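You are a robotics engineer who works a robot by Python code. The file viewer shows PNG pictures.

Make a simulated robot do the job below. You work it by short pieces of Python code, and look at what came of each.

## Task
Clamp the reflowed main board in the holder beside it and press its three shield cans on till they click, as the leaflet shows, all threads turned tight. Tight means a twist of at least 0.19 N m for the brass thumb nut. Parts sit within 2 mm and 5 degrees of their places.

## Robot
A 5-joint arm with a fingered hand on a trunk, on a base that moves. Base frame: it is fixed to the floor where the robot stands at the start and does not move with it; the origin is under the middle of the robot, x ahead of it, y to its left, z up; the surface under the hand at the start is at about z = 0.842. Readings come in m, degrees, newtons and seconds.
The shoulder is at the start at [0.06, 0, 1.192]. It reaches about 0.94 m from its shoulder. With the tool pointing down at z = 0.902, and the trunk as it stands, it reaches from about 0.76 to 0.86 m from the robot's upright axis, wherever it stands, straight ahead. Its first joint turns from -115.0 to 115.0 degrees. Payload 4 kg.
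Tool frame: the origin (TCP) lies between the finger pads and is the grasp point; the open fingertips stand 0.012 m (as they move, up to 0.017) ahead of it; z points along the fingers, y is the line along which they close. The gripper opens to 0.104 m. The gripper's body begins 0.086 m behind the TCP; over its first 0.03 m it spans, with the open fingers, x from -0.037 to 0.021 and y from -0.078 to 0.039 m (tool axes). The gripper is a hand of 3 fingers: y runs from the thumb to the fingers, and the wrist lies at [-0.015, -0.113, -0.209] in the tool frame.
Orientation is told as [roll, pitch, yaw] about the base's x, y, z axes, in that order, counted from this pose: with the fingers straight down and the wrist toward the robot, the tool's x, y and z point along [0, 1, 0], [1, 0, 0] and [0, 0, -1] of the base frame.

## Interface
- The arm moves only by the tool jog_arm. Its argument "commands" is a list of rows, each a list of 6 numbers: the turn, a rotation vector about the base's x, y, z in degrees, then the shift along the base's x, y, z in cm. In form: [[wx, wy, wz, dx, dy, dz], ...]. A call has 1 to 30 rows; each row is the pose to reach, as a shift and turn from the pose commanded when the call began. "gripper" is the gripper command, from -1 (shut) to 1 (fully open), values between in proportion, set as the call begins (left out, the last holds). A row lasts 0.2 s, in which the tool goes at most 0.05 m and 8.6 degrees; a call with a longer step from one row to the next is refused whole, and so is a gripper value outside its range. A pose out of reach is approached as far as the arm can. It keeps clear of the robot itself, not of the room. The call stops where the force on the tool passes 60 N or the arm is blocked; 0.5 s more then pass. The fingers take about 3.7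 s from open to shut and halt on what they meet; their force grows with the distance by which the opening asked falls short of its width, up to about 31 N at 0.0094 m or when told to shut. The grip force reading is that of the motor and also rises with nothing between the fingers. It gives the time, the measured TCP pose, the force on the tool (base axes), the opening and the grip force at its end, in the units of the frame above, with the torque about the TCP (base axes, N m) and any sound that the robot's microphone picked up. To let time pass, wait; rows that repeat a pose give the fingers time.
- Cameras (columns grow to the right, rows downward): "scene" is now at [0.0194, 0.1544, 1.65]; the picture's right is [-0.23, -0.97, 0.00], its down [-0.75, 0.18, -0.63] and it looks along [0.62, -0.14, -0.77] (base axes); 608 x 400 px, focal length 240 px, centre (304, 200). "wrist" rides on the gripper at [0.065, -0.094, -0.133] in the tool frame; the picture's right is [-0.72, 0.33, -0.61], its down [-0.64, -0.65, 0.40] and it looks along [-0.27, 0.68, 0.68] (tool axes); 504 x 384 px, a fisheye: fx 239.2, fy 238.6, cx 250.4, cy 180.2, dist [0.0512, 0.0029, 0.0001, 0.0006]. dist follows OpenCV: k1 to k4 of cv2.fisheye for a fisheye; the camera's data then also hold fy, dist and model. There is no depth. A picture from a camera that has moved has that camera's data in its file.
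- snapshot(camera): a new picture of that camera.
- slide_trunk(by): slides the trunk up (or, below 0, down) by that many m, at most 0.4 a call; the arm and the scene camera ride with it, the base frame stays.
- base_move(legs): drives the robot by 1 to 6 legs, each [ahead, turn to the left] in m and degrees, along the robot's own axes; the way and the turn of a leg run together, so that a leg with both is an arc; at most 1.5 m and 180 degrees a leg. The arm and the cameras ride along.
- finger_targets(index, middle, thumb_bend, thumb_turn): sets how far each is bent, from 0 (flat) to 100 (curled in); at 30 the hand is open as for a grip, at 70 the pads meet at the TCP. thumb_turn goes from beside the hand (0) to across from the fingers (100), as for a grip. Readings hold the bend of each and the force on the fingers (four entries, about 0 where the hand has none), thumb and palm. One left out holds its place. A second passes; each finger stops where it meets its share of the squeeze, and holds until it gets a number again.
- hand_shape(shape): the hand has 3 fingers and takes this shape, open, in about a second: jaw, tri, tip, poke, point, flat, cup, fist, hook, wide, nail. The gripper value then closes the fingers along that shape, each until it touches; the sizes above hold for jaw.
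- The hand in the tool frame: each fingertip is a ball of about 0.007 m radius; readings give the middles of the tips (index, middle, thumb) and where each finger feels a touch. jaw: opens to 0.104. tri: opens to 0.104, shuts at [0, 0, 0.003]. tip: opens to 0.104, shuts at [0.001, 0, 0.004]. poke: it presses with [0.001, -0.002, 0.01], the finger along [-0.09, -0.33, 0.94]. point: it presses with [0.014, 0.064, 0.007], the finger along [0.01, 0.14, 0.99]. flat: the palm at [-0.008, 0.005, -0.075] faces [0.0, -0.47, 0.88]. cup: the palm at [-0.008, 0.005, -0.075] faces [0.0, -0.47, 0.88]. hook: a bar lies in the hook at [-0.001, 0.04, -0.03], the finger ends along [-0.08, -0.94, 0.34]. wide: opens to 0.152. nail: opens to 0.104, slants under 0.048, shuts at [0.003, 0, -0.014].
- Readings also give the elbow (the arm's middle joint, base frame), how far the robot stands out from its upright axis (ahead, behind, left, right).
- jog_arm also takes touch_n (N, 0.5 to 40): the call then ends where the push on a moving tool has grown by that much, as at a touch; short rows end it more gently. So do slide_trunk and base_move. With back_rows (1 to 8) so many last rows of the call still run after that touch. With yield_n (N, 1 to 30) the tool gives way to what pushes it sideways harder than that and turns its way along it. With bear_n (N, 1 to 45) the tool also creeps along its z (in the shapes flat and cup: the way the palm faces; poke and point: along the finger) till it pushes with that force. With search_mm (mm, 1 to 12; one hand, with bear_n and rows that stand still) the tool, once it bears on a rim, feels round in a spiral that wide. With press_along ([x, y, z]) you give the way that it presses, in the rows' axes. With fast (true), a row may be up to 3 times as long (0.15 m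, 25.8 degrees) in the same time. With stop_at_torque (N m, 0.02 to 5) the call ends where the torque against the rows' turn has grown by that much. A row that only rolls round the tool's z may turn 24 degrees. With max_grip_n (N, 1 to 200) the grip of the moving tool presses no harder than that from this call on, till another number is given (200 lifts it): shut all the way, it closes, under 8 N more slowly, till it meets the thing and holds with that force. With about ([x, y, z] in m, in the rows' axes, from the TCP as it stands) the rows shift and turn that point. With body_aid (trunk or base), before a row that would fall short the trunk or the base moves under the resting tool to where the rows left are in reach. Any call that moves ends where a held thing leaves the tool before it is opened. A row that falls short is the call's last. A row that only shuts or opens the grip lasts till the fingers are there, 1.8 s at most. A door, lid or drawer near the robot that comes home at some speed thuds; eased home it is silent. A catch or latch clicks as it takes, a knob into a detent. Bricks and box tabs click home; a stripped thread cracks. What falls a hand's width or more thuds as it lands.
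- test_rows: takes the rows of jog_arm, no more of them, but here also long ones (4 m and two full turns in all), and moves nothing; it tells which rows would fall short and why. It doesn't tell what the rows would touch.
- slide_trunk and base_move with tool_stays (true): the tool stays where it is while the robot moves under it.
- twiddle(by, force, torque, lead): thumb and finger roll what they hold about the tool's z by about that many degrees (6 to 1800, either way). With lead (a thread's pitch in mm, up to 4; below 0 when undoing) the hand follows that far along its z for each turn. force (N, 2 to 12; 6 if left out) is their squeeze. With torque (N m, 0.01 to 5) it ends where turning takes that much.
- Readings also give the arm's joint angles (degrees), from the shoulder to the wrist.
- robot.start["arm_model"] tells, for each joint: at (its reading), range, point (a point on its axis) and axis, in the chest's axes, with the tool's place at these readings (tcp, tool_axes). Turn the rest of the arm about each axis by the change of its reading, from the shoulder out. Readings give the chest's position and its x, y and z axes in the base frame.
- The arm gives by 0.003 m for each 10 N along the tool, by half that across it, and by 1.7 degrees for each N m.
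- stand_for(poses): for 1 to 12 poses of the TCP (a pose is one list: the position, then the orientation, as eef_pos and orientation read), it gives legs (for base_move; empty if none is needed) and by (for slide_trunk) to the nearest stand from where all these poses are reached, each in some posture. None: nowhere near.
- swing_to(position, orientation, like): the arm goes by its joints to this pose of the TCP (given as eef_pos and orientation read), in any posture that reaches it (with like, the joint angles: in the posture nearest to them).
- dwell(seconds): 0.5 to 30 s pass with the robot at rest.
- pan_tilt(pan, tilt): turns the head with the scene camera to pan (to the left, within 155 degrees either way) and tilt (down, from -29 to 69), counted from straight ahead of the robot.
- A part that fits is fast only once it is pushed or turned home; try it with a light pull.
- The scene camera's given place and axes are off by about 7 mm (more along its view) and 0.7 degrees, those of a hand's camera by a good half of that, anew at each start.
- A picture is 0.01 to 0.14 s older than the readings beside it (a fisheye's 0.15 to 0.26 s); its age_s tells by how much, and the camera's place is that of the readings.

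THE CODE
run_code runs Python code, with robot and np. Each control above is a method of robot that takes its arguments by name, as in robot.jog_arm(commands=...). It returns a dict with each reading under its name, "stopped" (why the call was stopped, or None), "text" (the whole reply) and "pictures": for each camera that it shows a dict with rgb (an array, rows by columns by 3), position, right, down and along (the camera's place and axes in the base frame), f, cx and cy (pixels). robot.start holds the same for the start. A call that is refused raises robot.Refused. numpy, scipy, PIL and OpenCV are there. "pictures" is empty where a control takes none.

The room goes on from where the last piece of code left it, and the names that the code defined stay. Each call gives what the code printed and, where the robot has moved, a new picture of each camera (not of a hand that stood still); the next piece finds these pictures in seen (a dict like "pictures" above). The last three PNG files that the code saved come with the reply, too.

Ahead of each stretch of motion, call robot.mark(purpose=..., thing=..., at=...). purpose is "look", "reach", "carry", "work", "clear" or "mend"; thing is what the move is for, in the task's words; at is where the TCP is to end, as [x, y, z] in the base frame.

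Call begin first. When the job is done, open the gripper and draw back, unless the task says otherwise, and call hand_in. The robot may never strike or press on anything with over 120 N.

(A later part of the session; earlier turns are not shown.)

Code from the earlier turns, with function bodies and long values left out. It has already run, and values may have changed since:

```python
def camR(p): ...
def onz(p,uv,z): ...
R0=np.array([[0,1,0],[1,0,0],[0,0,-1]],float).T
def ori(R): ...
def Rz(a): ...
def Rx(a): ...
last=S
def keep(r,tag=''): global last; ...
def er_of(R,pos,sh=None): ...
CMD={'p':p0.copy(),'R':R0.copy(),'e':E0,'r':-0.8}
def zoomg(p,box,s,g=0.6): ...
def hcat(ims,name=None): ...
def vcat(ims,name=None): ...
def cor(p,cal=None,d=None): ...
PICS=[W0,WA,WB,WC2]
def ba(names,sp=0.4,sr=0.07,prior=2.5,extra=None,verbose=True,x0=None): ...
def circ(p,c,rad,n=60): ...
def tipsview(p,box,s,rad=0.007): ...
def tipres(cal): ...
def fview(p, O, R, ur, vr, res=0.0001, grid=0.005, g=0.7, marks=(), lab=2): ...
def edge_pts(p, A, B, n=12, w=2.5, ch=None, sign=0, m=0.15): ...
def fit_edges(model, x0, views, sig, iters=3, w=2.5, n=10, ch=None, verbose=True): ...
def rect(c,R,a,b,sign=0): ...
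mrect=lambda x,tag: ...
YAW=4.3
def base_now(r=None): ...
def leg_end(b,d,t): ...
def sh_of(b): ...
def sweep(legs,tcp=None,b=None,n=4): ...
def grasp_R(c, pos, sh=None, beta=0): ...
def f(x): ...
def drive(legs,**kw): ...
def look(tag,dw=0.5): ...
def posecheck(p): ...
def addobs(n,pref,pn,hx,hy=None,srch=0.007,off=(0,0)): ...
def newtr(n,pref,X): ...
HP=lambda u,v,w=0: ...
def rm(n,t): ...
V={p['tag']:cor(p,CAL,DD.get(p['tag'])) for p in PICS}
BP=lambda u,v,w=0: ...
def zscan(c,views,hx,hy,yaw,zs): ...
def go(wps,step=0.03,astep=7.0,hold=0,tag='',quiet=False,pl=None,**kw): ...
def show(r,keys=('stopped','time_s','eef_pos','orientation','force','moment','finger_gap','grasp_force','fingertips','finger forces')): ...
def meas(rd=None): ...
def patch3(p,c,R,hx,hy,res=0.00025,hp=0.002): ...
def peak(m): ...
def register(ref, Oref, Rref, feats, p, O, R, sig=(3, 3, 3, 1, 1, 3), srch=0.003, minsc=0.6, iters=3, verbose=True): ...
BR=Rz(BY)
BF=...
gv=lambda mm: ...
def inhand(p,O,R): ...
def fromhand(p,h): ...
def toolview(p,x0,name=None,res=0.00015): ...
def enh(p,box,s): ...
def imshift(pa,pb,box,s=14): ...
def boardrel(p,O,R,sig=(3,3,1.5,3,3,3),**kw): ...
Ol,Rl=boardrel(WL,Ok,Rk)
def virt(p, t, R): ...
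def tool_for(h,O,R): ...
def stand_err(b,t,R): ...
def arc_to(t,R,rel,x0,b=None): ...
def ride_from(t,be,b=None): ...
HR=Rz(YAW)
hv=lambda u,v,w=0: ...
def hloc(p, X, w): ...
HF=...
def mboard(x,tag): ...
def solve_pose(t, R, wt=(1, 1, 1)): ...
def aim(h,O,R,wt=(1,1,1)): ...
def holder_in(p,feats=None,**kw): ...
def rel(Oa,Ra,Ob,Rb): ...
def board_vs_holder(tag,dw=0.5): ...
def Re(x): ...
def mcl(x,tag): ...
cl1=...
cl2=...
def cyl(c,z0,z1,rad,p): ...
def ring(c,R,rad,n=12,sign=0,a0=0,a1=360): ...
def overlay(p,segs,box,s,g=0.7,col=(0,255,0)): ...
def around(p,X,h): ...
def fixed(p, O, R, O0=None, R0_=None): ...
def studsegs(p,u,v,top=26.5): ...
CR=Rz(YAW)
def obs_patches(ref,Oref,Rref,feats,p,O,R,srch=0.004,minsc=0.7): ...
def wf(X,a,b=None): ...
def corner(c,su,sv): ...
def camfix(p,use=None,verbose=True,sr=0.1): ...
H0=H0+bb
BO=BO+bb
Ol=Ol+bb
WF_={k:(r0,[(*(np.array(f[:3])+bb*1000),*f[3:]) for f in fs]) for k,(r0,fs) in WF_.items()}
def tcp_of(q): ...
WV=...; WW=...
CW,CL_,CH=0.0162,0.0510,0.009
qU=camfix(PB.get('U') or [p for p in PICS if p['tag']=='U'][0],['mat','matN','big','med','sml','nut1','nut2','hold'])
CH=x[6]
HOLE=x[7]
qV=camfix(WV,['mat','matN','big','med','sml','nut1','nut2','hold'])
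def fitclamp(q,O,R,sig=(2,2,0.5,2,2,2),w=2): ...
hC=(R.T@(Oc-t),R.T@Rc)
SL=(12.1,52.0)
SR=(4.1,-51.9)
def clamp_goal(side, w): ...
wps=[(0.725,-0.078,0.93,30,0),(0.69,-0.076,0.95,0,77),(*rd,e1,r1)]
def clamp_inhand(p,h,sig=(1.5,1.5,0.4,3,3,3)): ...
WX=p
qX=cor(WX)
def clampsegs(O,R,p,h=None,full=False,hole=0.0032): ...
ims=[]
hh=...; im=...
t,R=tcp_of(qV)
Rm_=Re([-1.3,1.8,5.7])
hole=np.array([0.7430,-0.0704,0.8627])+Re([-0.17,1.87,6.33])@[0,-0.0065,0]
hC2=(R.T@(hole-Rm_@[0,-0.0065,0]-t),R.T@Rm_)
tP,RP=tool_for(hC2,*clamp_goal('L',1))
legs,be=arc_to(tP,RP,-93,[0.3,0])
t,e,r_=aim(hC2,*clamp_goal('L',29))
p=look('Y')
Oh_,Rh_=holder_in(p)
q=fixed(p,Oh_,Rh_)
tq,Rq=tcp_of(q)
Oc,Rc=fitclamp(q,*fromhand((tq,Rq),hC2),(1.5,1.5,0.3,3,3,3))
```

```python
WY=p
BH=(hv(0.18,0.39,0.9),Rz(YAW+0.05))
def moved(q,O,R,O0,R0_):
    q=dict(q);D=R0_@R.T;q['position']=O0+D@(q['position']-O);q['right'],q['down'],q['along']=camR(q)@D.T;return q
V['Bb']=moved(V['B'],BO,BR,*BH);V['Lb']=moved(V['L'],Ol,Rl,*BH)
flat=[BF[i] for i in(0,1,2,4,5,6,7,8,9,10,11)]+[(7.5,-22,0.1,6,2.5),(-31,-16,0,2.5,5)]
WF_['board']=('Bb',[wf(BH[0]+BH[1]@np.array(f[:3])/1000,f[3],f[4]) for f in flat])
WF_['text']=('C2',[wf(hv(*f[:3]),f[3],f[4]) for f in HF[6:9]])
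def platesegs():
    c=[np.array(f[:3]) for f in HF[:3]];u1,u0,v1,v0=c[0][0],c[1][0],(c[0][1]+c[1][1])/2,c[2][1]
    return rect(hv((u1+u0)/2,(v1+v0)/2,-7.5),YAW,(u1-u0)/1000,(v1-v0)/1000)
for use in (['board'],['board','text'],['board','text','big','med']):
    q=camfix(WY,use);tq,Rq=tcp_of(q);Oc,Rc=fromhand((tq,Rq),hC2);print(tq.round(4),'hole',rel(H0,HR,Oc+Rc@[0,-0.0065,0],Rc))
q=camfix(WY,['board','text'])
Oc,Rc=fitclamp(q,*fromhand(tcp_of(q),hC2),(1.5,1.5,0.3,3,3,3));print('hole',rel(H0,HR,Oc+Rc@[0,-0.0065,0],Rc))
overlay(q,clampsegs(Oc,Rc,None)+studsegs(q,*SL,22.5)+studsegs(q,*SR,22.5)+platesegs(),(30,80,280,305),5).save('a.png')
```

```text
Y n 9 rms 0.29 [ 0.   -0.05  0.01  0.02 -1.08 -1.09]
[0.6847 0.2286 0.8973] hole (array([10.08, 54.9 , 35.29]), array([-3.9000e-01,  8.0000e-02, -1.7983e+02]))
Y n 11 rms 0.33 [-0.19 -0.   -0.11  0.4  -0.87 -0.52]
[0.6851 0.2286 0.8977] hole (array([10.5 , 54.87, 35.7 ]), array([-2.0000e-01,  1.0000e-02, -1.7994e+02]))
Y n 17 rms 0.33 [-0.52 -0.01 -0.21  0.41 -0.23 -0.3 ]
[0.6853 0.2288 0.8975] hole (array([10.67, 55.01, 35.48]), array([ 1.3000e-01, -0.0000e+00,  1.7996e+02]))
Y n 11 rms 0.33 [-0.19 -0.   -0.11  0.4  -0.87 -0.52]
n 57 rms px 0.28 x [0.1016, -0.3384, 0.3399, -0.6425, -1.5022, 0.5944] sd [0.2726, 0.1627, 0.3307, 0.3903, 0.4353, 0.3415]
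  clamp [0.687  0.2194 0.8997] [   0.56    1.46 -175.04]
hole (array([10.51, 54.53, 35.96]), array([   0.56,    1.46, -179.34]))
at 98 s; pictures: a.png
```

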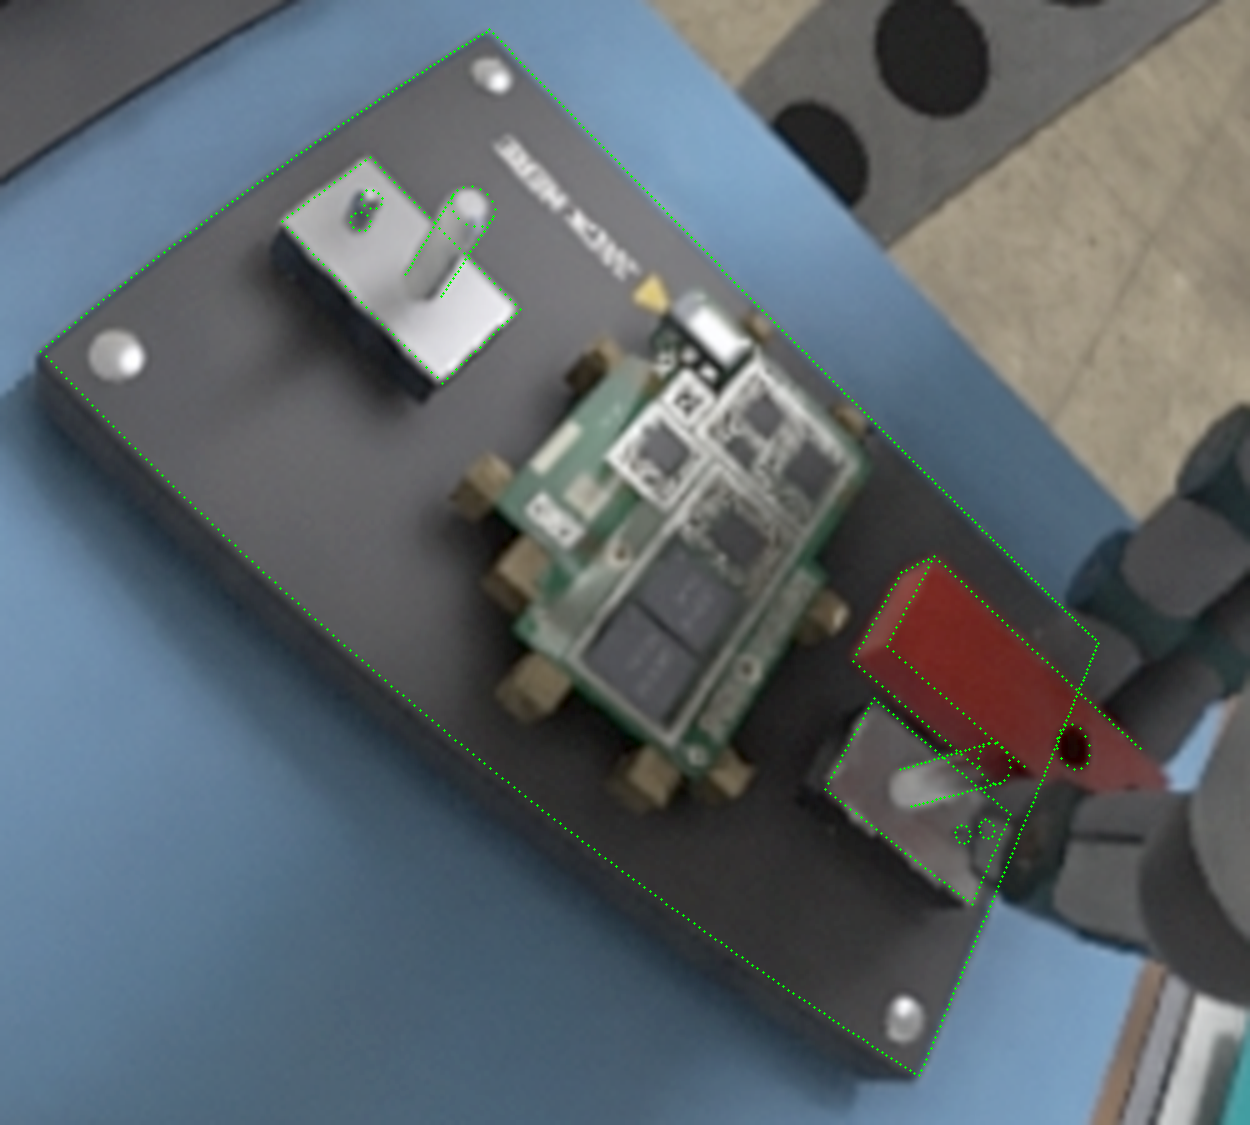

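```python
CMD['p']=meas()[0]
T=CMD['p']+HR@[0.0016,-0.0027,-0.0040]
r=go([(*T,CMD['e']+0.5,CMD['r'])],0.002,max_grip_n=15)
def clamp_vs_stud(tag,side,h,use=('board','text'),dw=0.5):
    p=look(tag,dw);q=camfix(p,list(use));Oc,Rc=fromhand(tcp_of(q),h);print('hole (grip)',rel(H0,HR,Oc+Rc@[0,-0.0065,0],Rc))
    Oc,Rc=fitclamp(q,Oc,Rc,(1.5,1.5,0.3,3,3,3));print('hole (fit)',rel(H0,HR,Oc+Rc@[0,-0.0065,0],Rc),'stud',SL if side=='L' else SR,'mean force',last.get('mean force'))
    b=(170,175,290,295)
    hcat([overlay(q,clampsegs(Oc,Rc,None)+studsegs(q,*(SL if side=='L' else SR),22.5),b,6),zoomg(p,b,6,0.7)],'a.png');return q,Oc,Rc
q,Oc,Rc=clamp_vs_stud('Z','L',hC2)
```

```text
stopped None | time_s 98.7 | eef_pos [0.6876, 0.2245, 0.8925] | orientation [-7.3, -1.0, -176.9] | force [0.4, 0.3, -0.2] | moment [0.01, 0.0, -0.02] | finger_gap 0.013 | grasp_force 14.7 | fingertips [[0.0069, 0.0119, 0.0035], [-0.011, 0.0119, 0.0033], [0.0013, -0.0141, 0.0022]] | finger forces [9.7, 3.3, 0.0, 0.0, 13.1, 0.1]
  extra: {'touch': [[0.006, 0.008, 0.0034], [-0.0106, 0.0068, 0.0031], [0.0016, -0.008, 0.0013]]}
  cmd [0.6879 0.2241 0.8941] [  -6.97   -0.94 -177.32] meas [0.688  0.2243 0.8936]
Z n 11 rms 0.33 [-0.21  0.01 -0.09 -0.43  0.36  0.13]
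hole (grip) (array([12.55, 52.56, 32.08]), array([-1.4000e-01,  4.9000e-01, -1.7998e+02]))
n 57 rms px 0.27 x [-0.5654, -0.7913, 0.0919, 0.3549, -1.785, -1.9168] sd [0.1977, 0.1213, 0.2414, 0.4309, 0.4061, 0.3465]
  clamp [0.6885 0.2168 0.8959] [  -0.39    2.29 -177.6 ]
hole (fit) (array([12.15, 51.81, 32.2 ]), array([ -0.39,   2.29, 178.1 ])) stud (12.1, 52.0) mean force [-0.08, 0.24, -0.23]
at 99 s; pictures: scene, wrist, a.png
```

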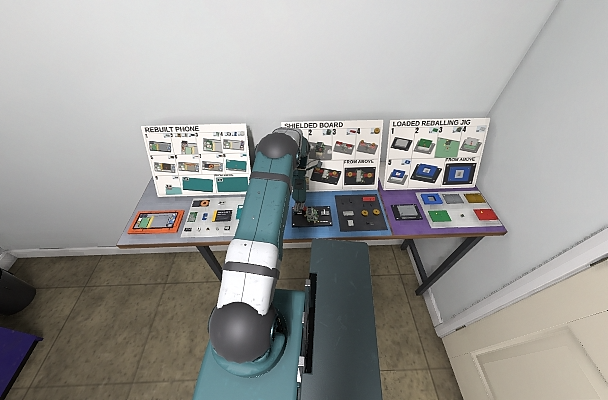

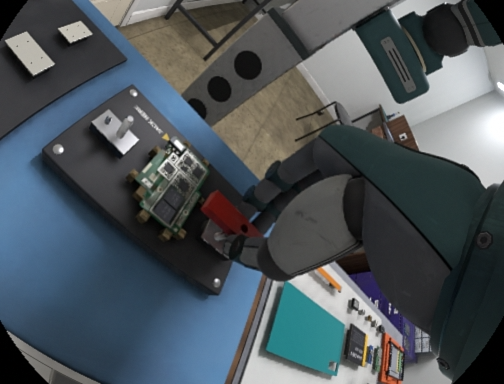

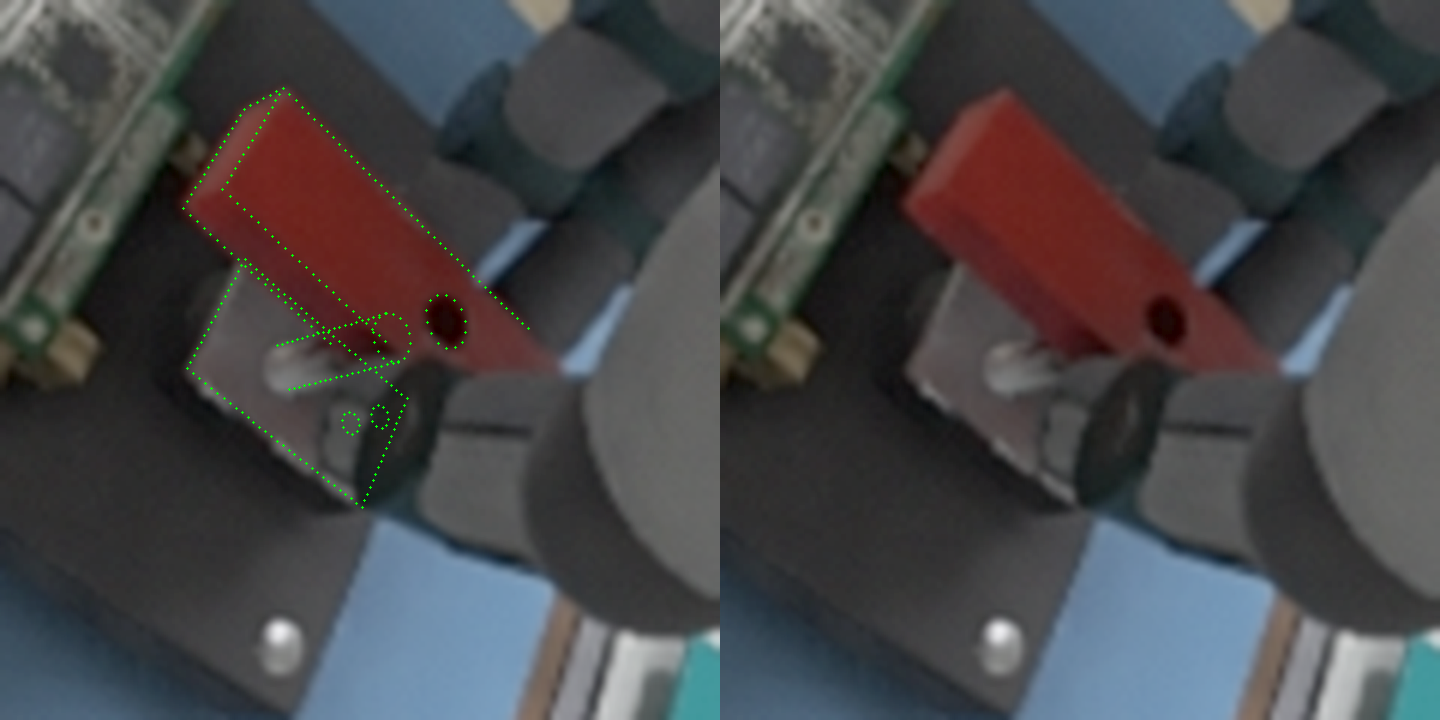

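```python
T=CMD['p']+HR@[-0.0001,0.0001,0]
r=go([(T[0],T[1],T[2]-0.005)],0.0008,touch_n=3)
if not r['stopped']: r=go([(T[0],T[1],T[2]-0.015,CMD['e']-0.5,CMD['r']-1.0)],0.0015,touch_n=4)
q,Oc,Rc=clamp_vs_stud('Z2','L',hC2)
```

```text
stopped stopped in row 4: the force on the tool changed by as much as was asked; the commanded pose now lies on the row's line, as far along as the tool got | time_s 100.6 | eef_pos [0.687, 0.2236, 0.8927] | orientation [-7.3, -1.0, -176.9] | force [-0.2, 0.9, 0.6] | moment [0.01, 0.01, 0.0] | finger_gap 0.0127 | grasp_force 14.9 | fingertips [[0.0069, 0.0119, 0.0035], [-0.011, 0.0136, 0.0022], [0.0007, -0.0138, 0.0013]] | finger forces [9.9, 4.1, 0.0, 0.0, 13.9, 0.0]
  extra: {'touch': [[0.0047, 0.0066, 0.0042], [-0.0118, 0.0067, 0.0024], [-0.0002, -0.0084, 0.0027]]}
  cmd [0.6879 0.2241 0.8934] [  -6.97   -0.94 -177.32] meas [0.6871 0.224  0.8934]
Z2 n 11 rms 0.35 [-0.13  0.   -0.05  0.15  0.38 -1.24]
hole (grip) (array([11.72, 52.43, 31.51]), array([ -0.32,   0.53, 179.9 ]))
n 55 rms px 0.26 x [-0.1954, -0.245, 0.6747, 0.0837, -2.0894, -0.8576] sd [0.3147, 0.1883, 0.3862, 0.5623, 0.462, 0.4471]
  clamp [0.6881 0.2171 0.8958] [  -0.27    2.62 -176.65]
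hole (fit) (array([11.6 , 52.2 , 32.18]), array([ -0.27,   2.62, 179.05])) stud (12.1, 52.0) mean force [0.05, 0.66, 1.45]
at 101 s; pictures: scene, wrist, a.png
```

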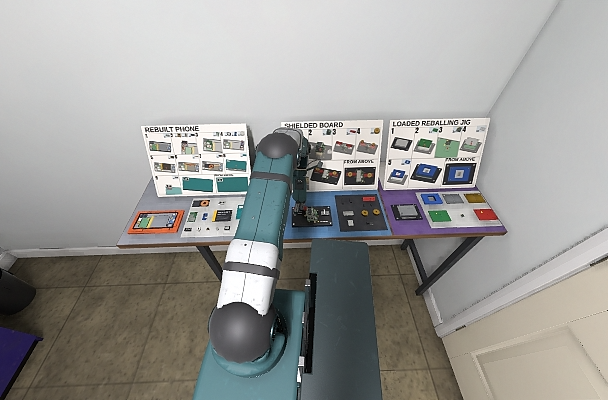

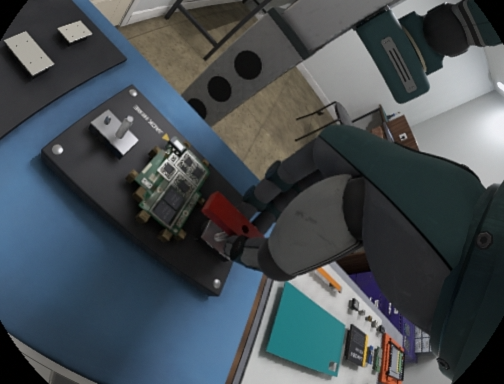

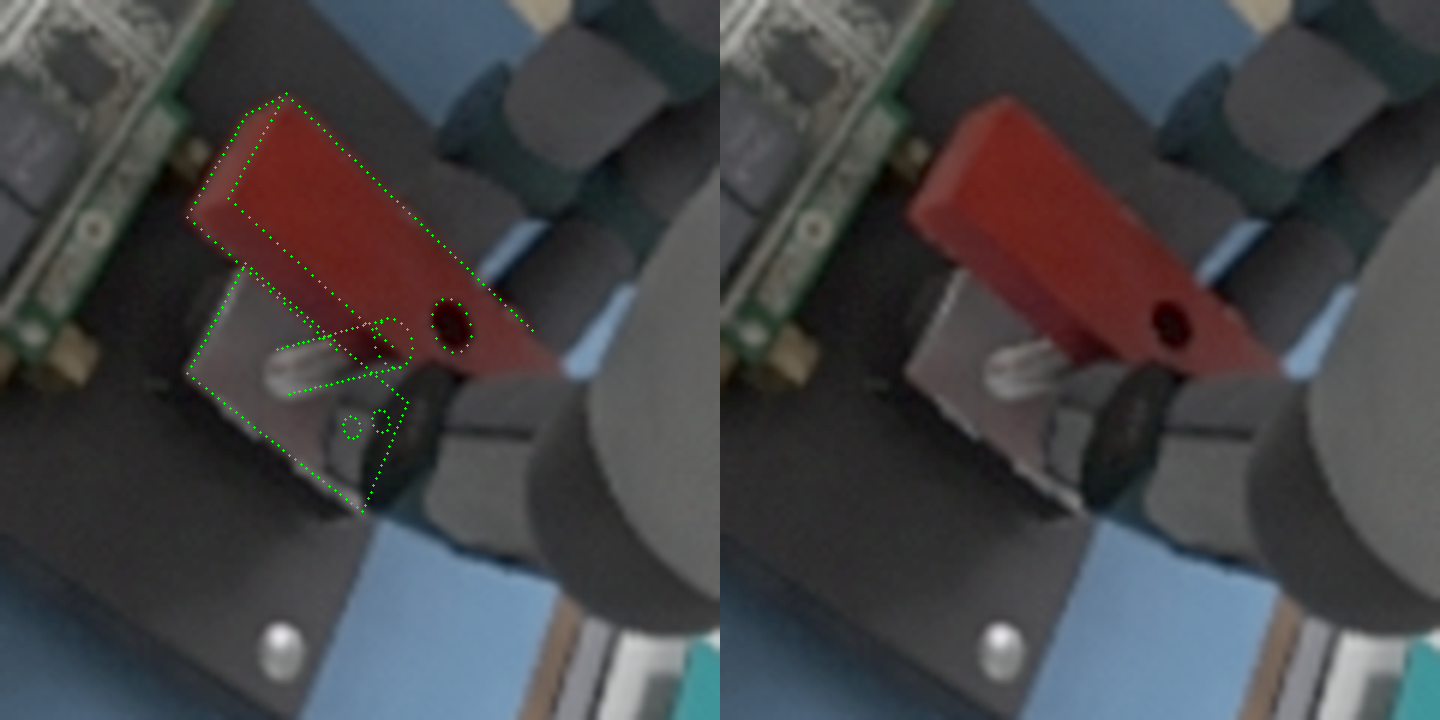

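```python
T=CMD['p']+HR@[0.0012,-0.0012,0]
r=go([tuple(T)],0.0003,hold=3,bear_n=3,press_along=[0,0,-1])
print(r['text'].split('head pan')[1])
q,Oc,Rc=clamp_vs_stud('Z3','L',hC2)
```

```text
stopped None | time_s 103.3 | eef_pos [0.6888, 0.2238, 0.8869] | orientation [-7.3, -1.1, -177.2] | force [-0.2, 1.3, -0.1] | moment [-0.01, 0.0, 0.0] | finger_gap 0.0126 | grasp_force 14.6 | fingertips [[0.0069, 0.0119, 0.0035], [-0.0113, 0.0127, 0.0036], [-0.001, -0.0134, 0.0014]] | finger forces [9.4, 4.3, 0.0, 0.1, 13.5, 0.0]
  extra: {'mean force': [0.04, 0.61, 0.3], 'touch': [[0.005, 0.0071, 0.0035], [-0.0122, 0.008, 0.0028], [0.0005, -0.0091, 0.0026]]}
  cmd [0.6892 0.223  0.8875] [  -6.97   -0.94 -177.42] meas [0.6888 0.2229 0.8875]
, tilt: [-85.0, 50.0]
Z3 n 11 rms 0.33 [-0.2   0.   -0.09 -1.97  0.41 -0.46]
hole (grip) (array([13.21, 50.75, 25.36]), array([-6.0000e-02,  4.4000e-01,  1.7969e+02]))
n 50 rms px 0.30 x [0.2954, -0.1206, 0.6921, 1.4479, -1.6287, -0.853] sd [0.2958, 0.1741, 0.3799, 0.783, 0.4913, 0.5787]
  clamp [0.6902 0.2157 0.8897] [  -1.4     2.16 -176.89]
hole (fit) (array([13.59, 50.6 , 26.2 ]), array([ -1.4 ,   2.16, 178.81])) stud (12.1, 52.0) mean force [-0.01, 0.81, -0.09]
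at 104 s; pictures: scene, wrist, a.png
```

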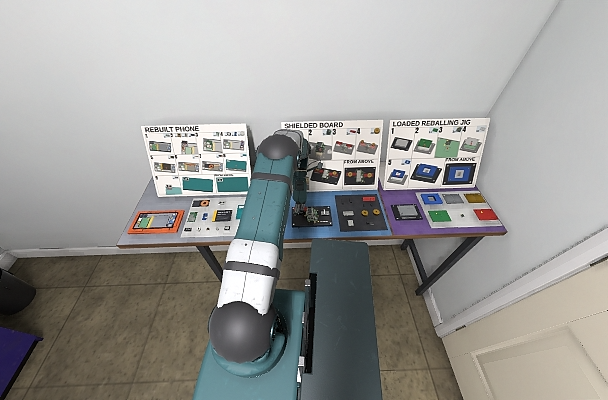

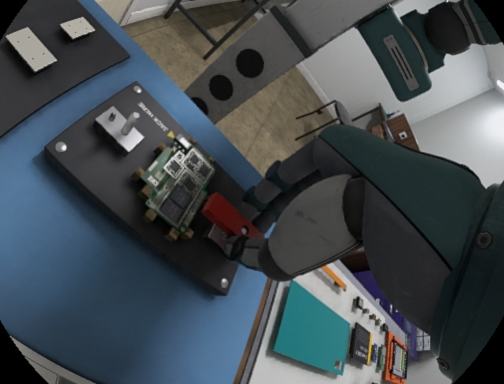

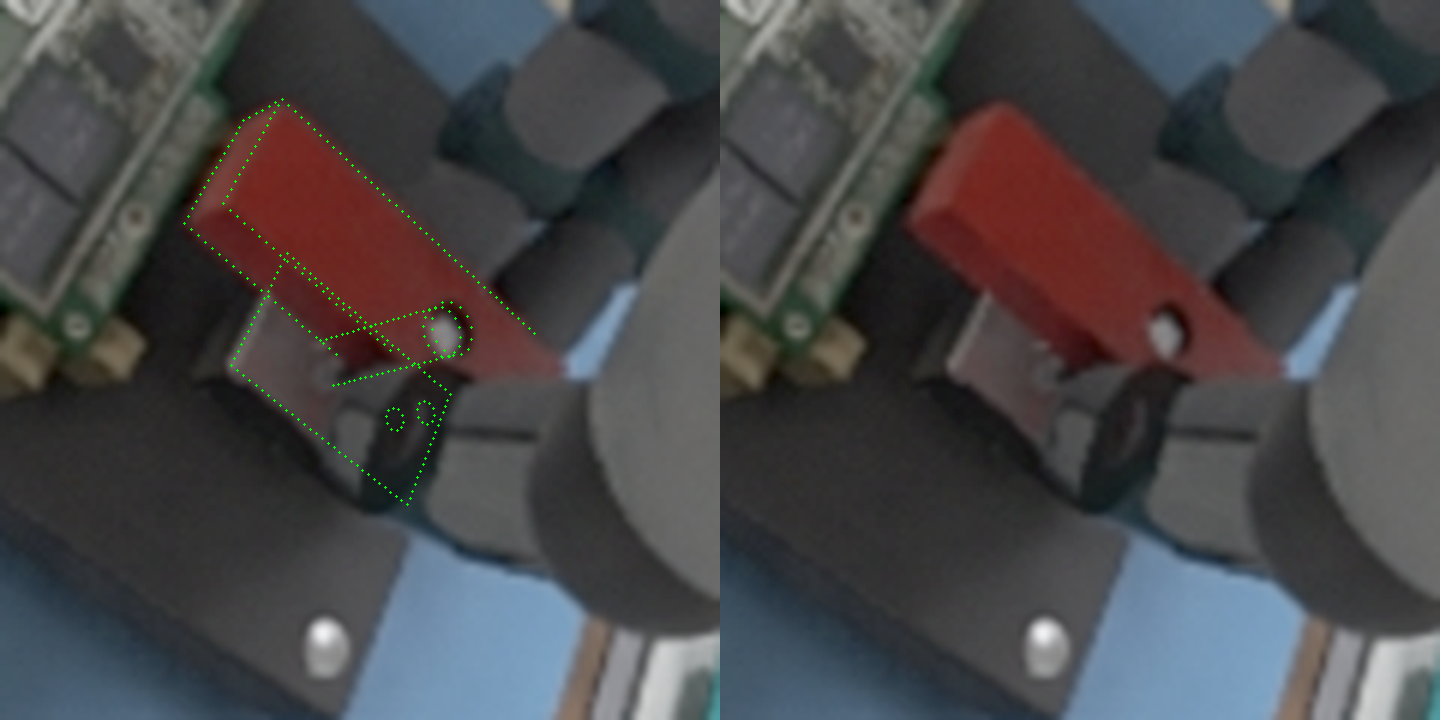

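```python
T=CMD['p']+[0,0.0002,0];z0=meas()[0][2]
r=go([(T[0],T[1],T[2]-0.007,CMD['e']-0.6,CMD['r']-0.6)],0.0018,touch_n=4,quiet=True)
if not r['stopped']: r=go([(T[0],T[1],T[2]-0.018)],0.001,touch_n=4)
print('went down',z0-meas()[0][2],r['stopped'])
q,Oc,Rc=clamp_vs_stud('Z4','L',hC2)
```

```text
stopped stopped in row 11: the force on the tool changed by as much as was asked; the commanded pose now lies on the row's line, as far along as the tool got | time_s 107.8 | eef_pos [0.6882, 0.2233, 0.8728] | orientation [-7.7, -1.6, -176.8] | force [0.1, 0.2, 1.6] | moment [0.01, 0.0, 0.0] | finger_gap 0.0126 | grasp_force 15.3 | fingertips [[0.0047, 0.0115, 0.0044], [-0.0113, 0.0127, 0.0036], [-0.001, -0.0134, 0.0014]] | finger forces [10.5, 3.9, 0.0, 0.0, 13.9, 0.0]
  extra: {'touch': [[0.0056, 0.0073, 0.0039], [-0.0123, 0.0085, 0.0029], [-0.0006, -0.0089, 0.0025]]}
  cmd [0.6892 0.2232 0.8717] [  -7.44   -1.47 -177.19] meas [0.6882 0.224  0.8717]
went down 0.015588063767668636 stopped in row 11: the force on the tool changed by as much as was asked; the commanded pose now lies on the row's line, as far along as the tool got
Z4 n 8 rms 0.29 [-0.38  0.   -0.14 -0.22  1.03 -1.  ]
hole (grip) (array([13.22, 50.81, 10.54]), array([-4.3000e-01, -1.1000e-01, -1.7988e+02]))
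n 50 rms px 0.48 x [-0.4285, 0.054, -0.2753, -2.0643, -1.4621, 1.8467] sd [0.2992, 0.1959, 0.3638, 0.5869, 0.5332, 0.4685]
  clamp [0.6895 0.2159 0.8739] [   1.76    1.16 -173.72]
hole (fit) (array([12.59, 50.89, 10.02]), array([   1.76,    1.16, -178.02])) stud (12.1, 52.0) mean force [-0.51, 0.41, 1.83]
at 108 s; pictures: scene, wrist, a.png
```

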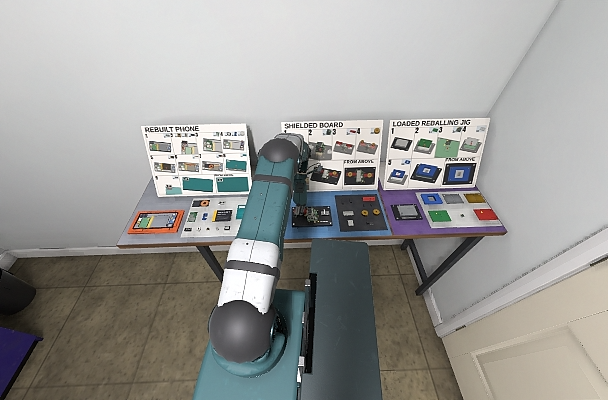

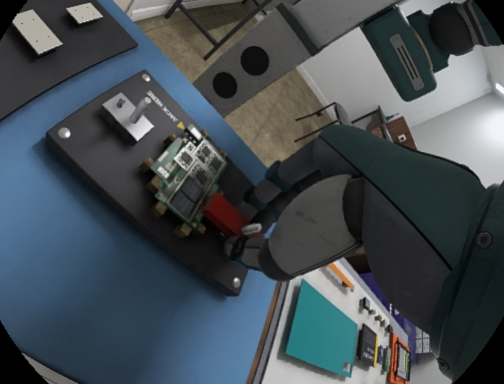

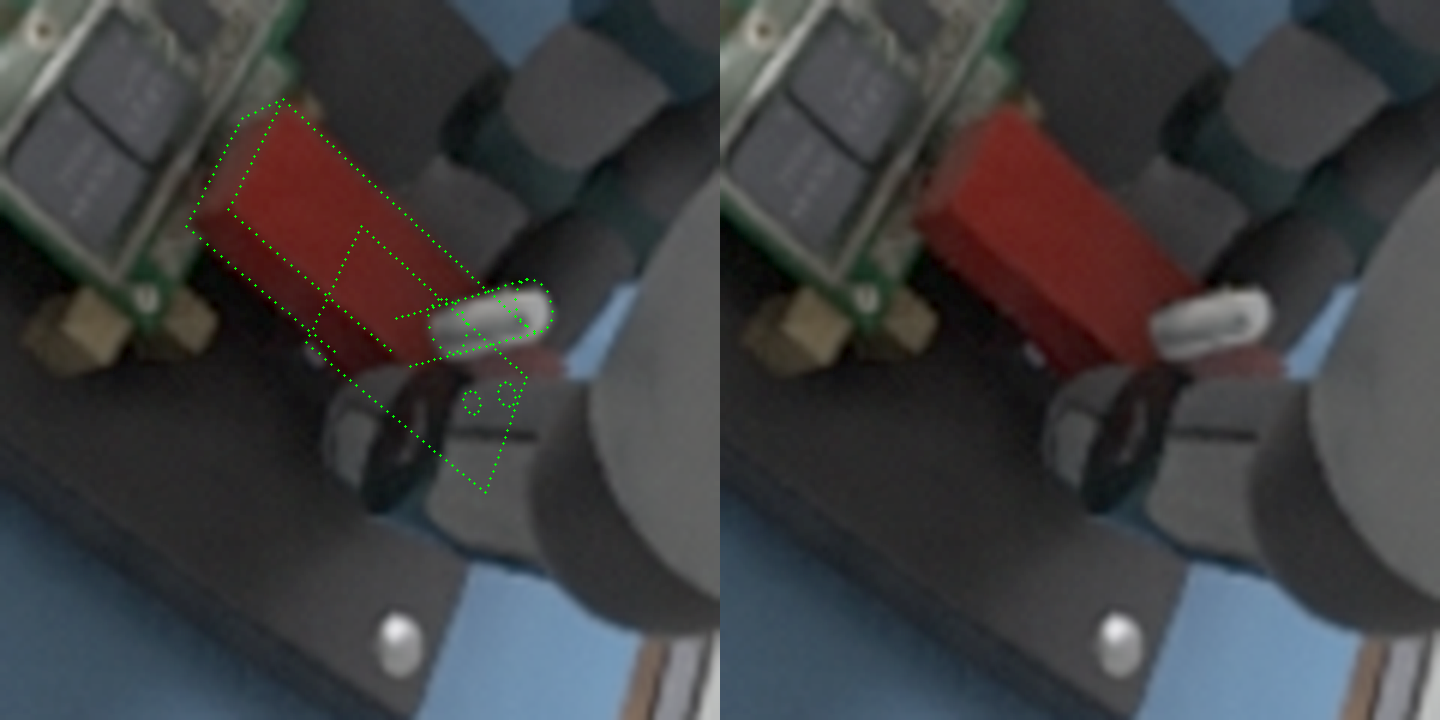

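```python
robot.mark(purpose='clear',thing='red clamp',at=[0.689,0.223,0.91])
T=CMD['p'].copy()
r=go([tuple(T)],gripper=gv(28),quiet=True)
r=go([(T[0],T[1],0.910)],0.012)
p=look('Z5');q=camfix(p,['board','text']);Oc,Rc=fitclamp(q,*clamp_goal('L',1.2),(1.5,1.5,1,3,3,3));print('hole',rel(H0,HR,Oc+Rc@[0,-0.0065,0],Rc))
b=(140,175,270,305);hcat([overlay(q,clampsegs(*clamp_goal('L',1.2),None),b,5),zoomg(p,b,5,0.6)],'a.png')
C2P=lambda u,v,h:np.r_[(cl2[:3]+CR@[u/1000,v/1000,0])[:2],ZM+h/1000]
ZM=0.8463
tG=C2P(-2.5,-17,10);RG=Rz(YAW)@Rx(-2.5)@R0
legs,be=arc_to(tG,RG,-89,[-0.35,0]);rd=ride_from([tG[0],tG[1],0.925],be);sweep(legs,rd,n=3);print(rd)
R,ph,e,r_,th=grasp_R(YAW,tG,sh_of(be))
```

```text
stopped None | time_s 110.5 | eef_pos [0.6885, 0.2222, 0.9097] | orientation [-7.9, -1.4, -176.8] | force [-0.1, -0.5, 0.2] | moment [0.0, -0.04, 0.0] | finger_gap 0.0285 | grasp_force 0.1 | fingertips [[0.0058, 0.0209, 0.0041], [-0.0111, 0.0211, 0.0043], [-0.0003, -0.0213, 0.0037]] | finger forces [0.0, 0.1, 0.1, 0.0, 0.0, 0.0]
  cmd [0.6892 0.2232 0.91  ] [  -7.44   -1.47 -177.15] meas [0.6882 0.223  0.9085]
Z5 n 10 rms 0.26 [-0.15  0.01 -0.24 -0.03  0.39 -0.69]
n 46 rms px 0.41 x [2.1159, -0.3655, 3.037, 5.7955, -0.4605, -3.8299] sd [0.4888, 0.2438, 0.7764, 0.8433, 0.6657, 0.5481]
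  clamp [0.6908 0.2166 0.8752] [  -5.77    0.7  -179.57]
hole (array([14.61, 51.43, 12.14]), array([ -5.77,   0.7 , 176.13]))
arc [-0.406  2.992] end [ 0.18  -0.177 89.988] err,rel,rho [  0.    -89.      0.484]
base [ 0.185  0.093 87.994] tcp [0.784 0.155 0.925] leg 0.680 edge 0.393
base [ 1.8100e-01 -4.2000e-02  8.8991e+01] tcp [0.779 0.03  0.925] leg 0.794 edge 0.407
base [ 0.18  -0.177 89.988] tcp [ 0.776 -0.094  0.925] leg 0.912 edge 0.418
[0.79057047 0.27968709 0.925     ]
at 111 s; pictures: scene, wrist, a.png
```

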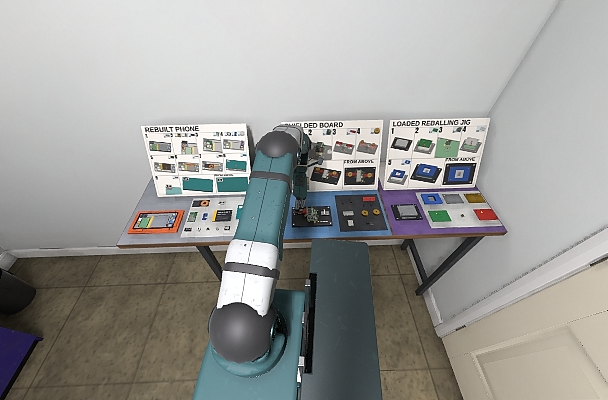

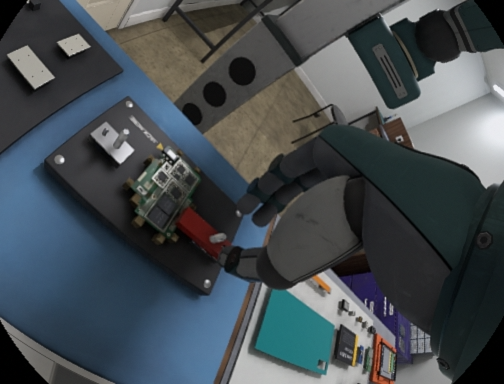

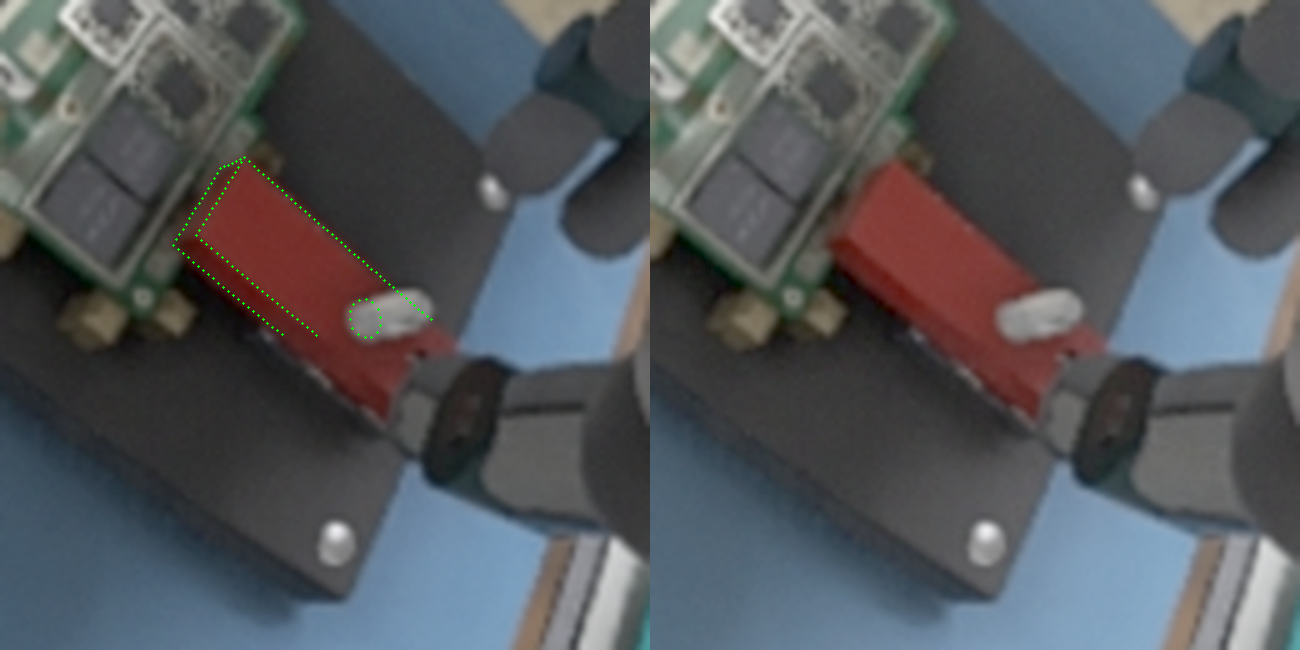

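```python
ZM=0.8459
robot.mark(purpose='reach',thing='second red clamp',at=tG.round(4).tolist())
r=go([(0.69,0.23,0.935,-30,150),(0.70,0.25,0.95,0,82),(0.735,0.277,0.925,e,r_)],0.03,7.8)
r=drive(legs)
keep(robot.hand_shape(shape='tip'))
tH=C2P(-2.5,-17,40);R,ph,e,r_,th=grasp_R(YAW,tH);print(ph,e,r_,th)
r=go([(tH[0]-0.005,tH[1],0.90,e,r_),(*tH,e,r_)],0.008,gripper=gv(28))
p=look('c2a');posecheck(p);MATF=['mat','matN','big','med','sml','nut1','nut2'];q=camfix(p,MATF)
t,R=tcp_of(q);print(t,'tips',[(CR.T@(t+R@np.array(k)-C2P(0,0,0))*1000).round(1) for k in last['fingertips'][::2]])
CH=0.0098
hcat([overlay(q,clampsegs(cl2[:3],Re([0,cl2[6],cl2[3]]),None),(150,170,290,310),5),fview(q,C2P(0,0,7),YAW,(-0.045,0.03),(-0.035,0.04),0.00011,g=0.5)],'a.png')
```

```text
stopped None | time_s 116.6 | eef_pos [0.735, 0.2769, 0.9247] | orientation [-2.6, 0.0, 1.1] | force [-0.7, -1.0, 0.6] | moment [-0.01, -0.01, 0.03] | finger_gap 0.0285 | grasp_force 0.1 | fingertips [[0.0058, 0.0209, 0.0041], [-0.0111, 0.0211, 0.0043], [-0.0003, -0.0213, 0.0037]] | finger forces [0.0, 0.1, 0.0, 0.1, 0.1, 0.0]
  cmd [0.735 0.277 0.925] [-2.5  -0.    0.82] meas [0.7349 0.2773 0.9234]
stopped None | time_s 119.2 | eef_pos [0.7207, -0.0988, 0.9247] | orientation [-2.6, 0.0, 3.7] | force [0.5, -0.1, -0.3] | moment [-0.01, -0.05, 0.03] | finger_gap 0.0285 | grasp_force 0.1 | fingertips [[0.0058, 0.0209, 0.0041], [-0.0111, 0.0211, 0.0043], [-0.0003, -0.0213, 0.0037]] | finger forces [0.1, 0.1, 0.1, 0.0, 0.1, 0.0]
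  base [ 0.1793 -0.1736 89.6333] planned [ 0.18   -0.1773 89.9828] [0.1796, -0.1728, 89.5] [0.1793, -0.1736, 1.1917] cmd [ 0.7208 -0.0997  0.925 ] [-2.5  -0.    3.46]
-2.720789103117801 37.08113698010232 -4.513975025067528 0.6968012307238819
stopped None | time_s 122.6 | eef_pos [0.7745, -0.0943, 0.8841] | orientation [-2.7, 0.3, 4.4] | force [-0.8, -0.2, 0.2] | moment [0.01, -0.05, -0.01] | finger_gap 0.029 | grasp_force 0.1 | fingertips [[-0.0004, 0.021, 0.0036], [-0.0096, -0.0031, -0.0471], [-0.0005, -0.0225, 0.0029]] | finger forces [0.0, 0.0, 0.0, 0.0, 0.1, 0.1]
  cmd [ 0.7764 -0.0944  0.8859] [-2.72 -0.    4.3 ] meas [ 0.7753 -0.0935  0.8845]
c2a cam [ 0.774  -0.0949  0.8869] [-2.7   0.37  4.38] | eef [0.7743, -0.0944, 0.8844] [-2.7, 0.2, 4.4] | fk [ 0.7758 -0.093   0.885 ] [-2.7   0.19  4.43] | cmd (array([ 0.7764, -0.0944,  0.8859]), array([-2.72, -0.  ,  4.3 ]))
c2a n 7 rms 0.05 [-0.    0.01 -0.04  1.45  0.71 -0.7 ]
[ 0.77540753 -0.09425766  0.88614906] tips [array([ 17.5, -17.3,  36.5]), array([-26. , -17.4,  37.5])]
at 123 s; pictures: scene, wrist, a.png
```

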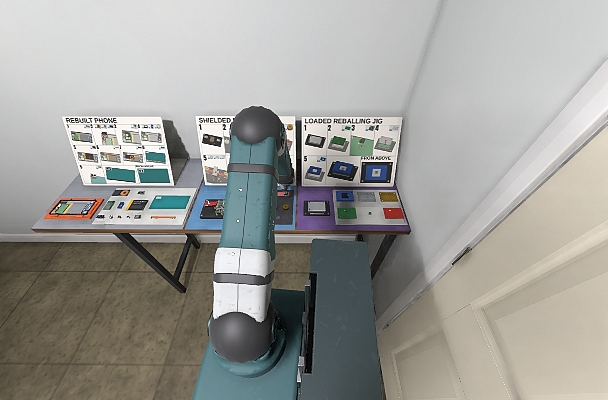

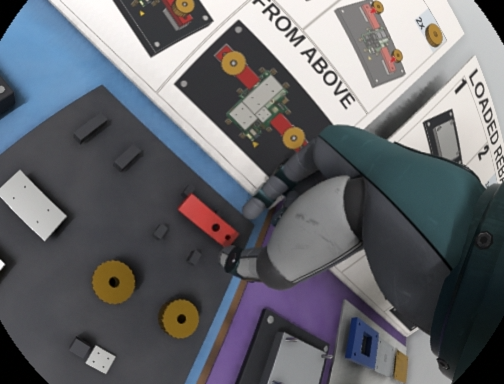

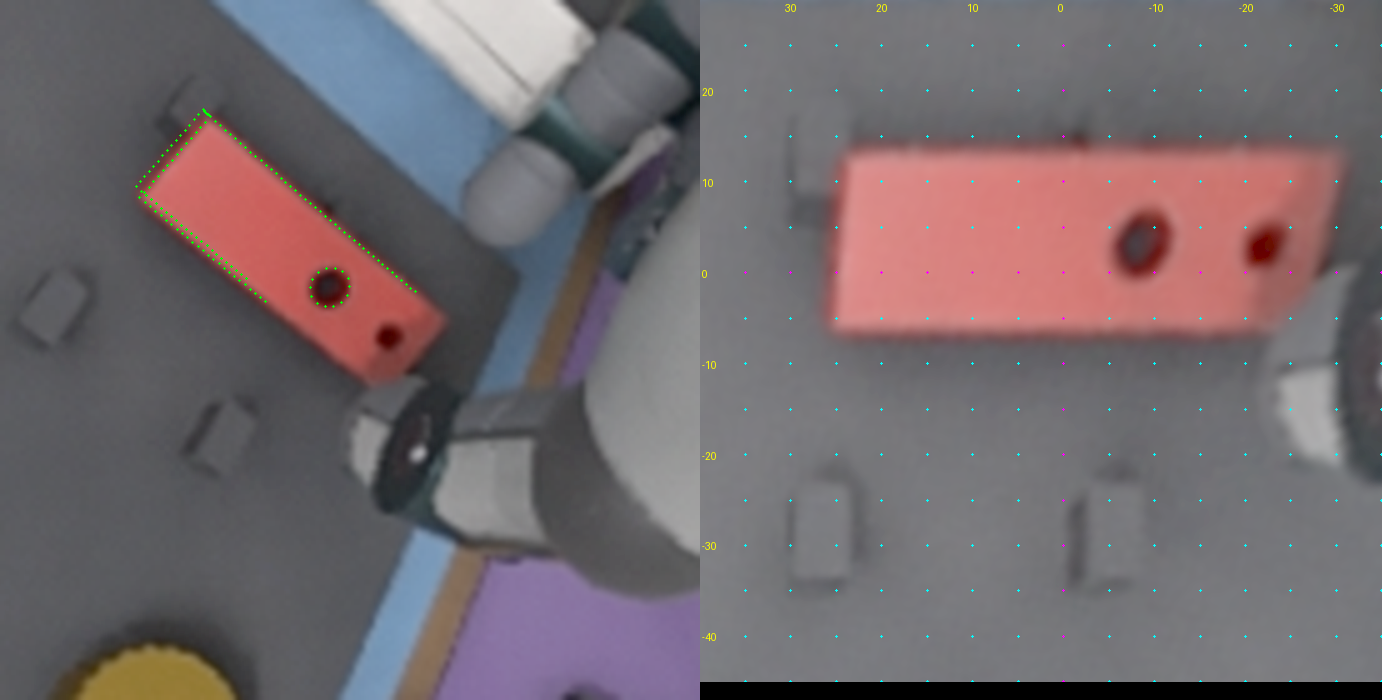

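```python
CMD['p']=t*0.6+meas()[0]*0.4
ix=CMD['R']@[0,0.021,0.0037]
W=lambda u,h:tuple(C2P(u,-18.2,h)-ix)
r=go([W(20.5,24),W(20.5,13)],0.005,quiet=True)
robot.mark(purpose='work',thing='second red clamp',at=np.round(W(13,8.2),4).tolist())
r=go([W(12.5,11.7),W(11.8,10.2),W(12.5,8.6)],0.0016,touch_n=4)
p=look('c2b');q=camfix(p,MATF)
O=C2P(-2.8,0,10);Oc,Rc=fitclamp(q,O,CR,(3,3,1,2,8,8),w=4)
t,R=tcp_of(q);print(t,'clamp',rel(C2P(0,0,0),CR,Oc,Rc),'tips',[(CR.T@(t+R@np.array(k)-C2P(0,0,0))*1000).round(1) for k in last['fingertips'][::2]])
b=(160,170,290,300);hcat([overlay(q,clampsegs(Oc,Rc,None),b,5),zoomg(p,b,5,0.5)],'a.png')
```

```text
stopped None | time_s 127.0 | eef_pos [0.7701, -0.0963, 0.8582] | orientation [-2.7, 0.0, 4.3] | force [0.0, 0.3, 2.0] | moment [0.07, -0.08, 0.02] | finger_gap 0.029 | grasp_force 0.1 | fingertips [[0.0005, 0.0199, 0.0042], [-0.0096, -0.0031, -0.0471], [-0.0005, -0.0225, 0.0029]] | finger forces [2.5, 0.0, 0.0, 0.0, 0.2, 0.1]
  extra: {'touch': [[0.0025, 0.0224, 0.0118], None, None]}
  cmd [ 0.7705 -0.0959  0.8582] [-2.72 -0.    4.16] meas [ 0.7702 -0.0957  0.8577]
c2b n 7 rms 0.12 [-0.02  0.08 -0.05 -0.22  0.27 -0.03]
n 57 rms px 0.50 x [1.7672, -0.1302, -3.0466, -2.9345, -3.1889, -7.9243] sd [0.3202, 0.1372, 0.4232, 0.6175, 0.5734, 0.4736]
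  clamp [ 0.7766 -0.0776  0.8529] [-2.95 -3.17 -3.55]
[ 0.77039409 -0.09701796  0.85930975] clamp (array([-1.05, -0.26,  6.95]), array([-2.95, -3.17, -7.85])) tips [array([ 11.2, -18.8,   9.1]), array([-31.2, -19.7,  10.6])]
at 128 s; pictures: scene, wrist, a.png
```

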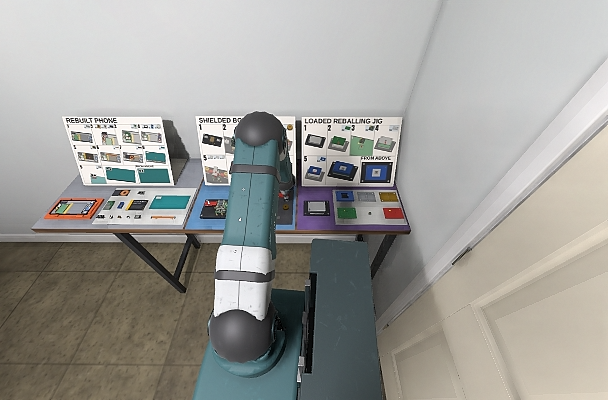

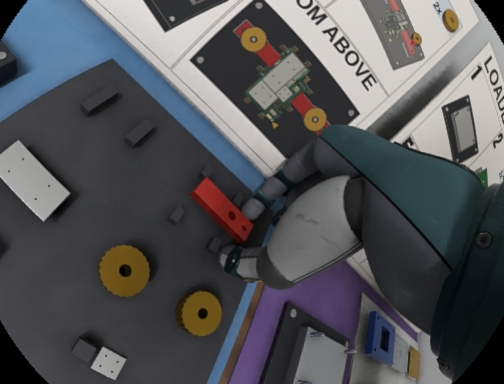

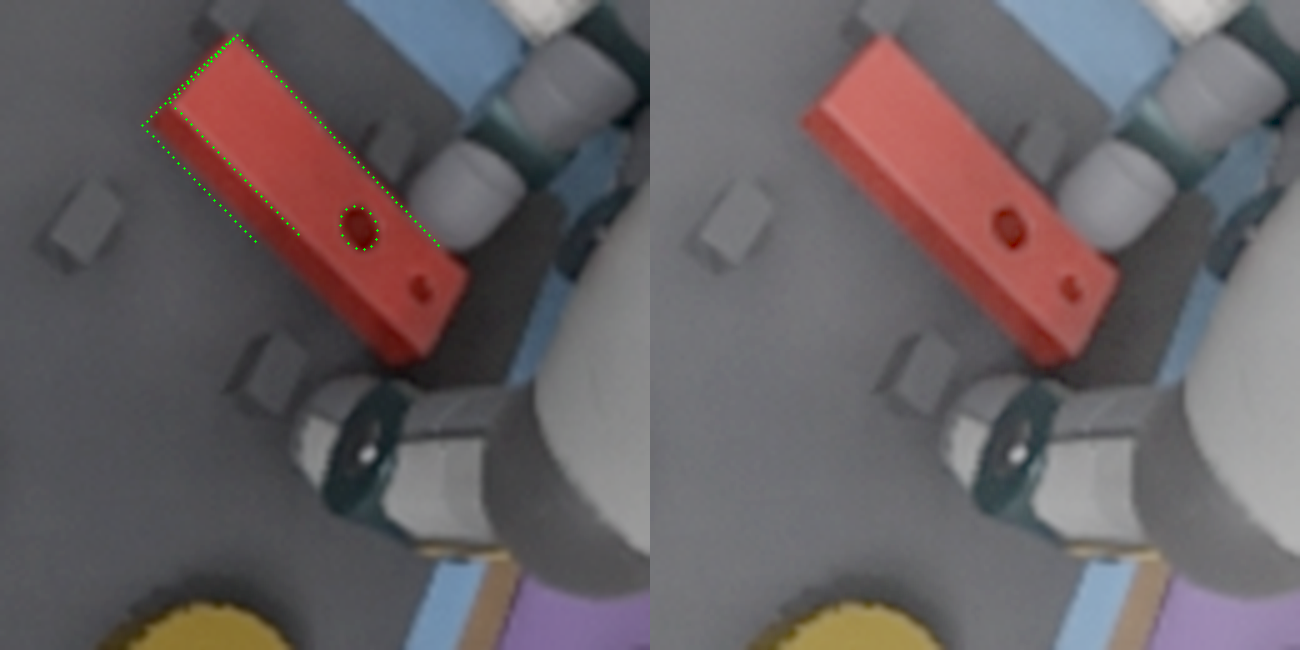

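```python
qc2b=q
def fullsegs(O,R,h):
    P=lambda u,v,w=0:O+R@[u,v,w];a=CW/2;b=CL_/2;RC=(1,0,0);K=(1,-.6,-.4)
    s=[(P(a,b),P(a,-b),1,K,14),(P(-a,-b,-h),P(-a,b,-h),1,K,14),(P(-a,-b),P(-a,b),1,RC,14),(P(-a,b),P(a,b),1,RC,6),(P(a,-b),P(-a,-b),1,K,6)]
    return s+[(x[0],x[1],-1,RC,1) for x in ring(P(0,-0.0065),R,HOLE,14)]
x=fit_edges(lambda x,tag:fullsegs(x[:3],Re(x[3:6]),x[6]),[*Oc[:2],ZM+0.008,0,0,-3.5,0.008],[q],[.003,.003,.003,3,3,3,.003]);print((x[2]-ZM)*1000)
x=fit_edges(lambda x,tag:fullsegs(np.r_[x[:2],ZM+x[2]],Re([0,0,x[3]]),x[2]),[*Oc[:2],0.008,-3.5],[q],[.003,.003,.003,3])
Oc=np.r_[x[:2],ZM+x[2]];Rc=Rz(x[3])
side=lambda q,O,R:fview(q,O+R@[-CW/2,0,0],np.stack([R[:,2],R[:,1],-R[:,0]],1),(-0.016,0.004),(-0.03,0.03),0.00006,grid=0.002,g=0.5,lab=2)
qZ5=camfix([p for p in PICS if p['tag']=='Z5'][0],['board','text'])
vcat([side(q,Oc,Rc),side(qU,cl1[:3],CR),side(qZ5,hv(12.1,45.5,8.5),Rz(YAW+180))],'a.png')
```

```text
n 68 rms px 0.08 x [0.7748, -0.0769, 0.8553, 0.2725, -0.3383, -0.9369, 0.0072] sd [0.0003, 0.0001, 0.0005, 0.5911, 0.4069, 0.4279, 0.0001]
9.391214502544209
n 68 rms px 0.24 x [0.7761, -0.0776, 0.0076, -1.2164] sd [0.0001, 0.0001, 0.0001, 0.1753]
Z5 n 10 rms 0.26 [-0.15  0.01 -0.24 -0.03  0.39 -0.69]
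at 128 s; pictures: a.png
```

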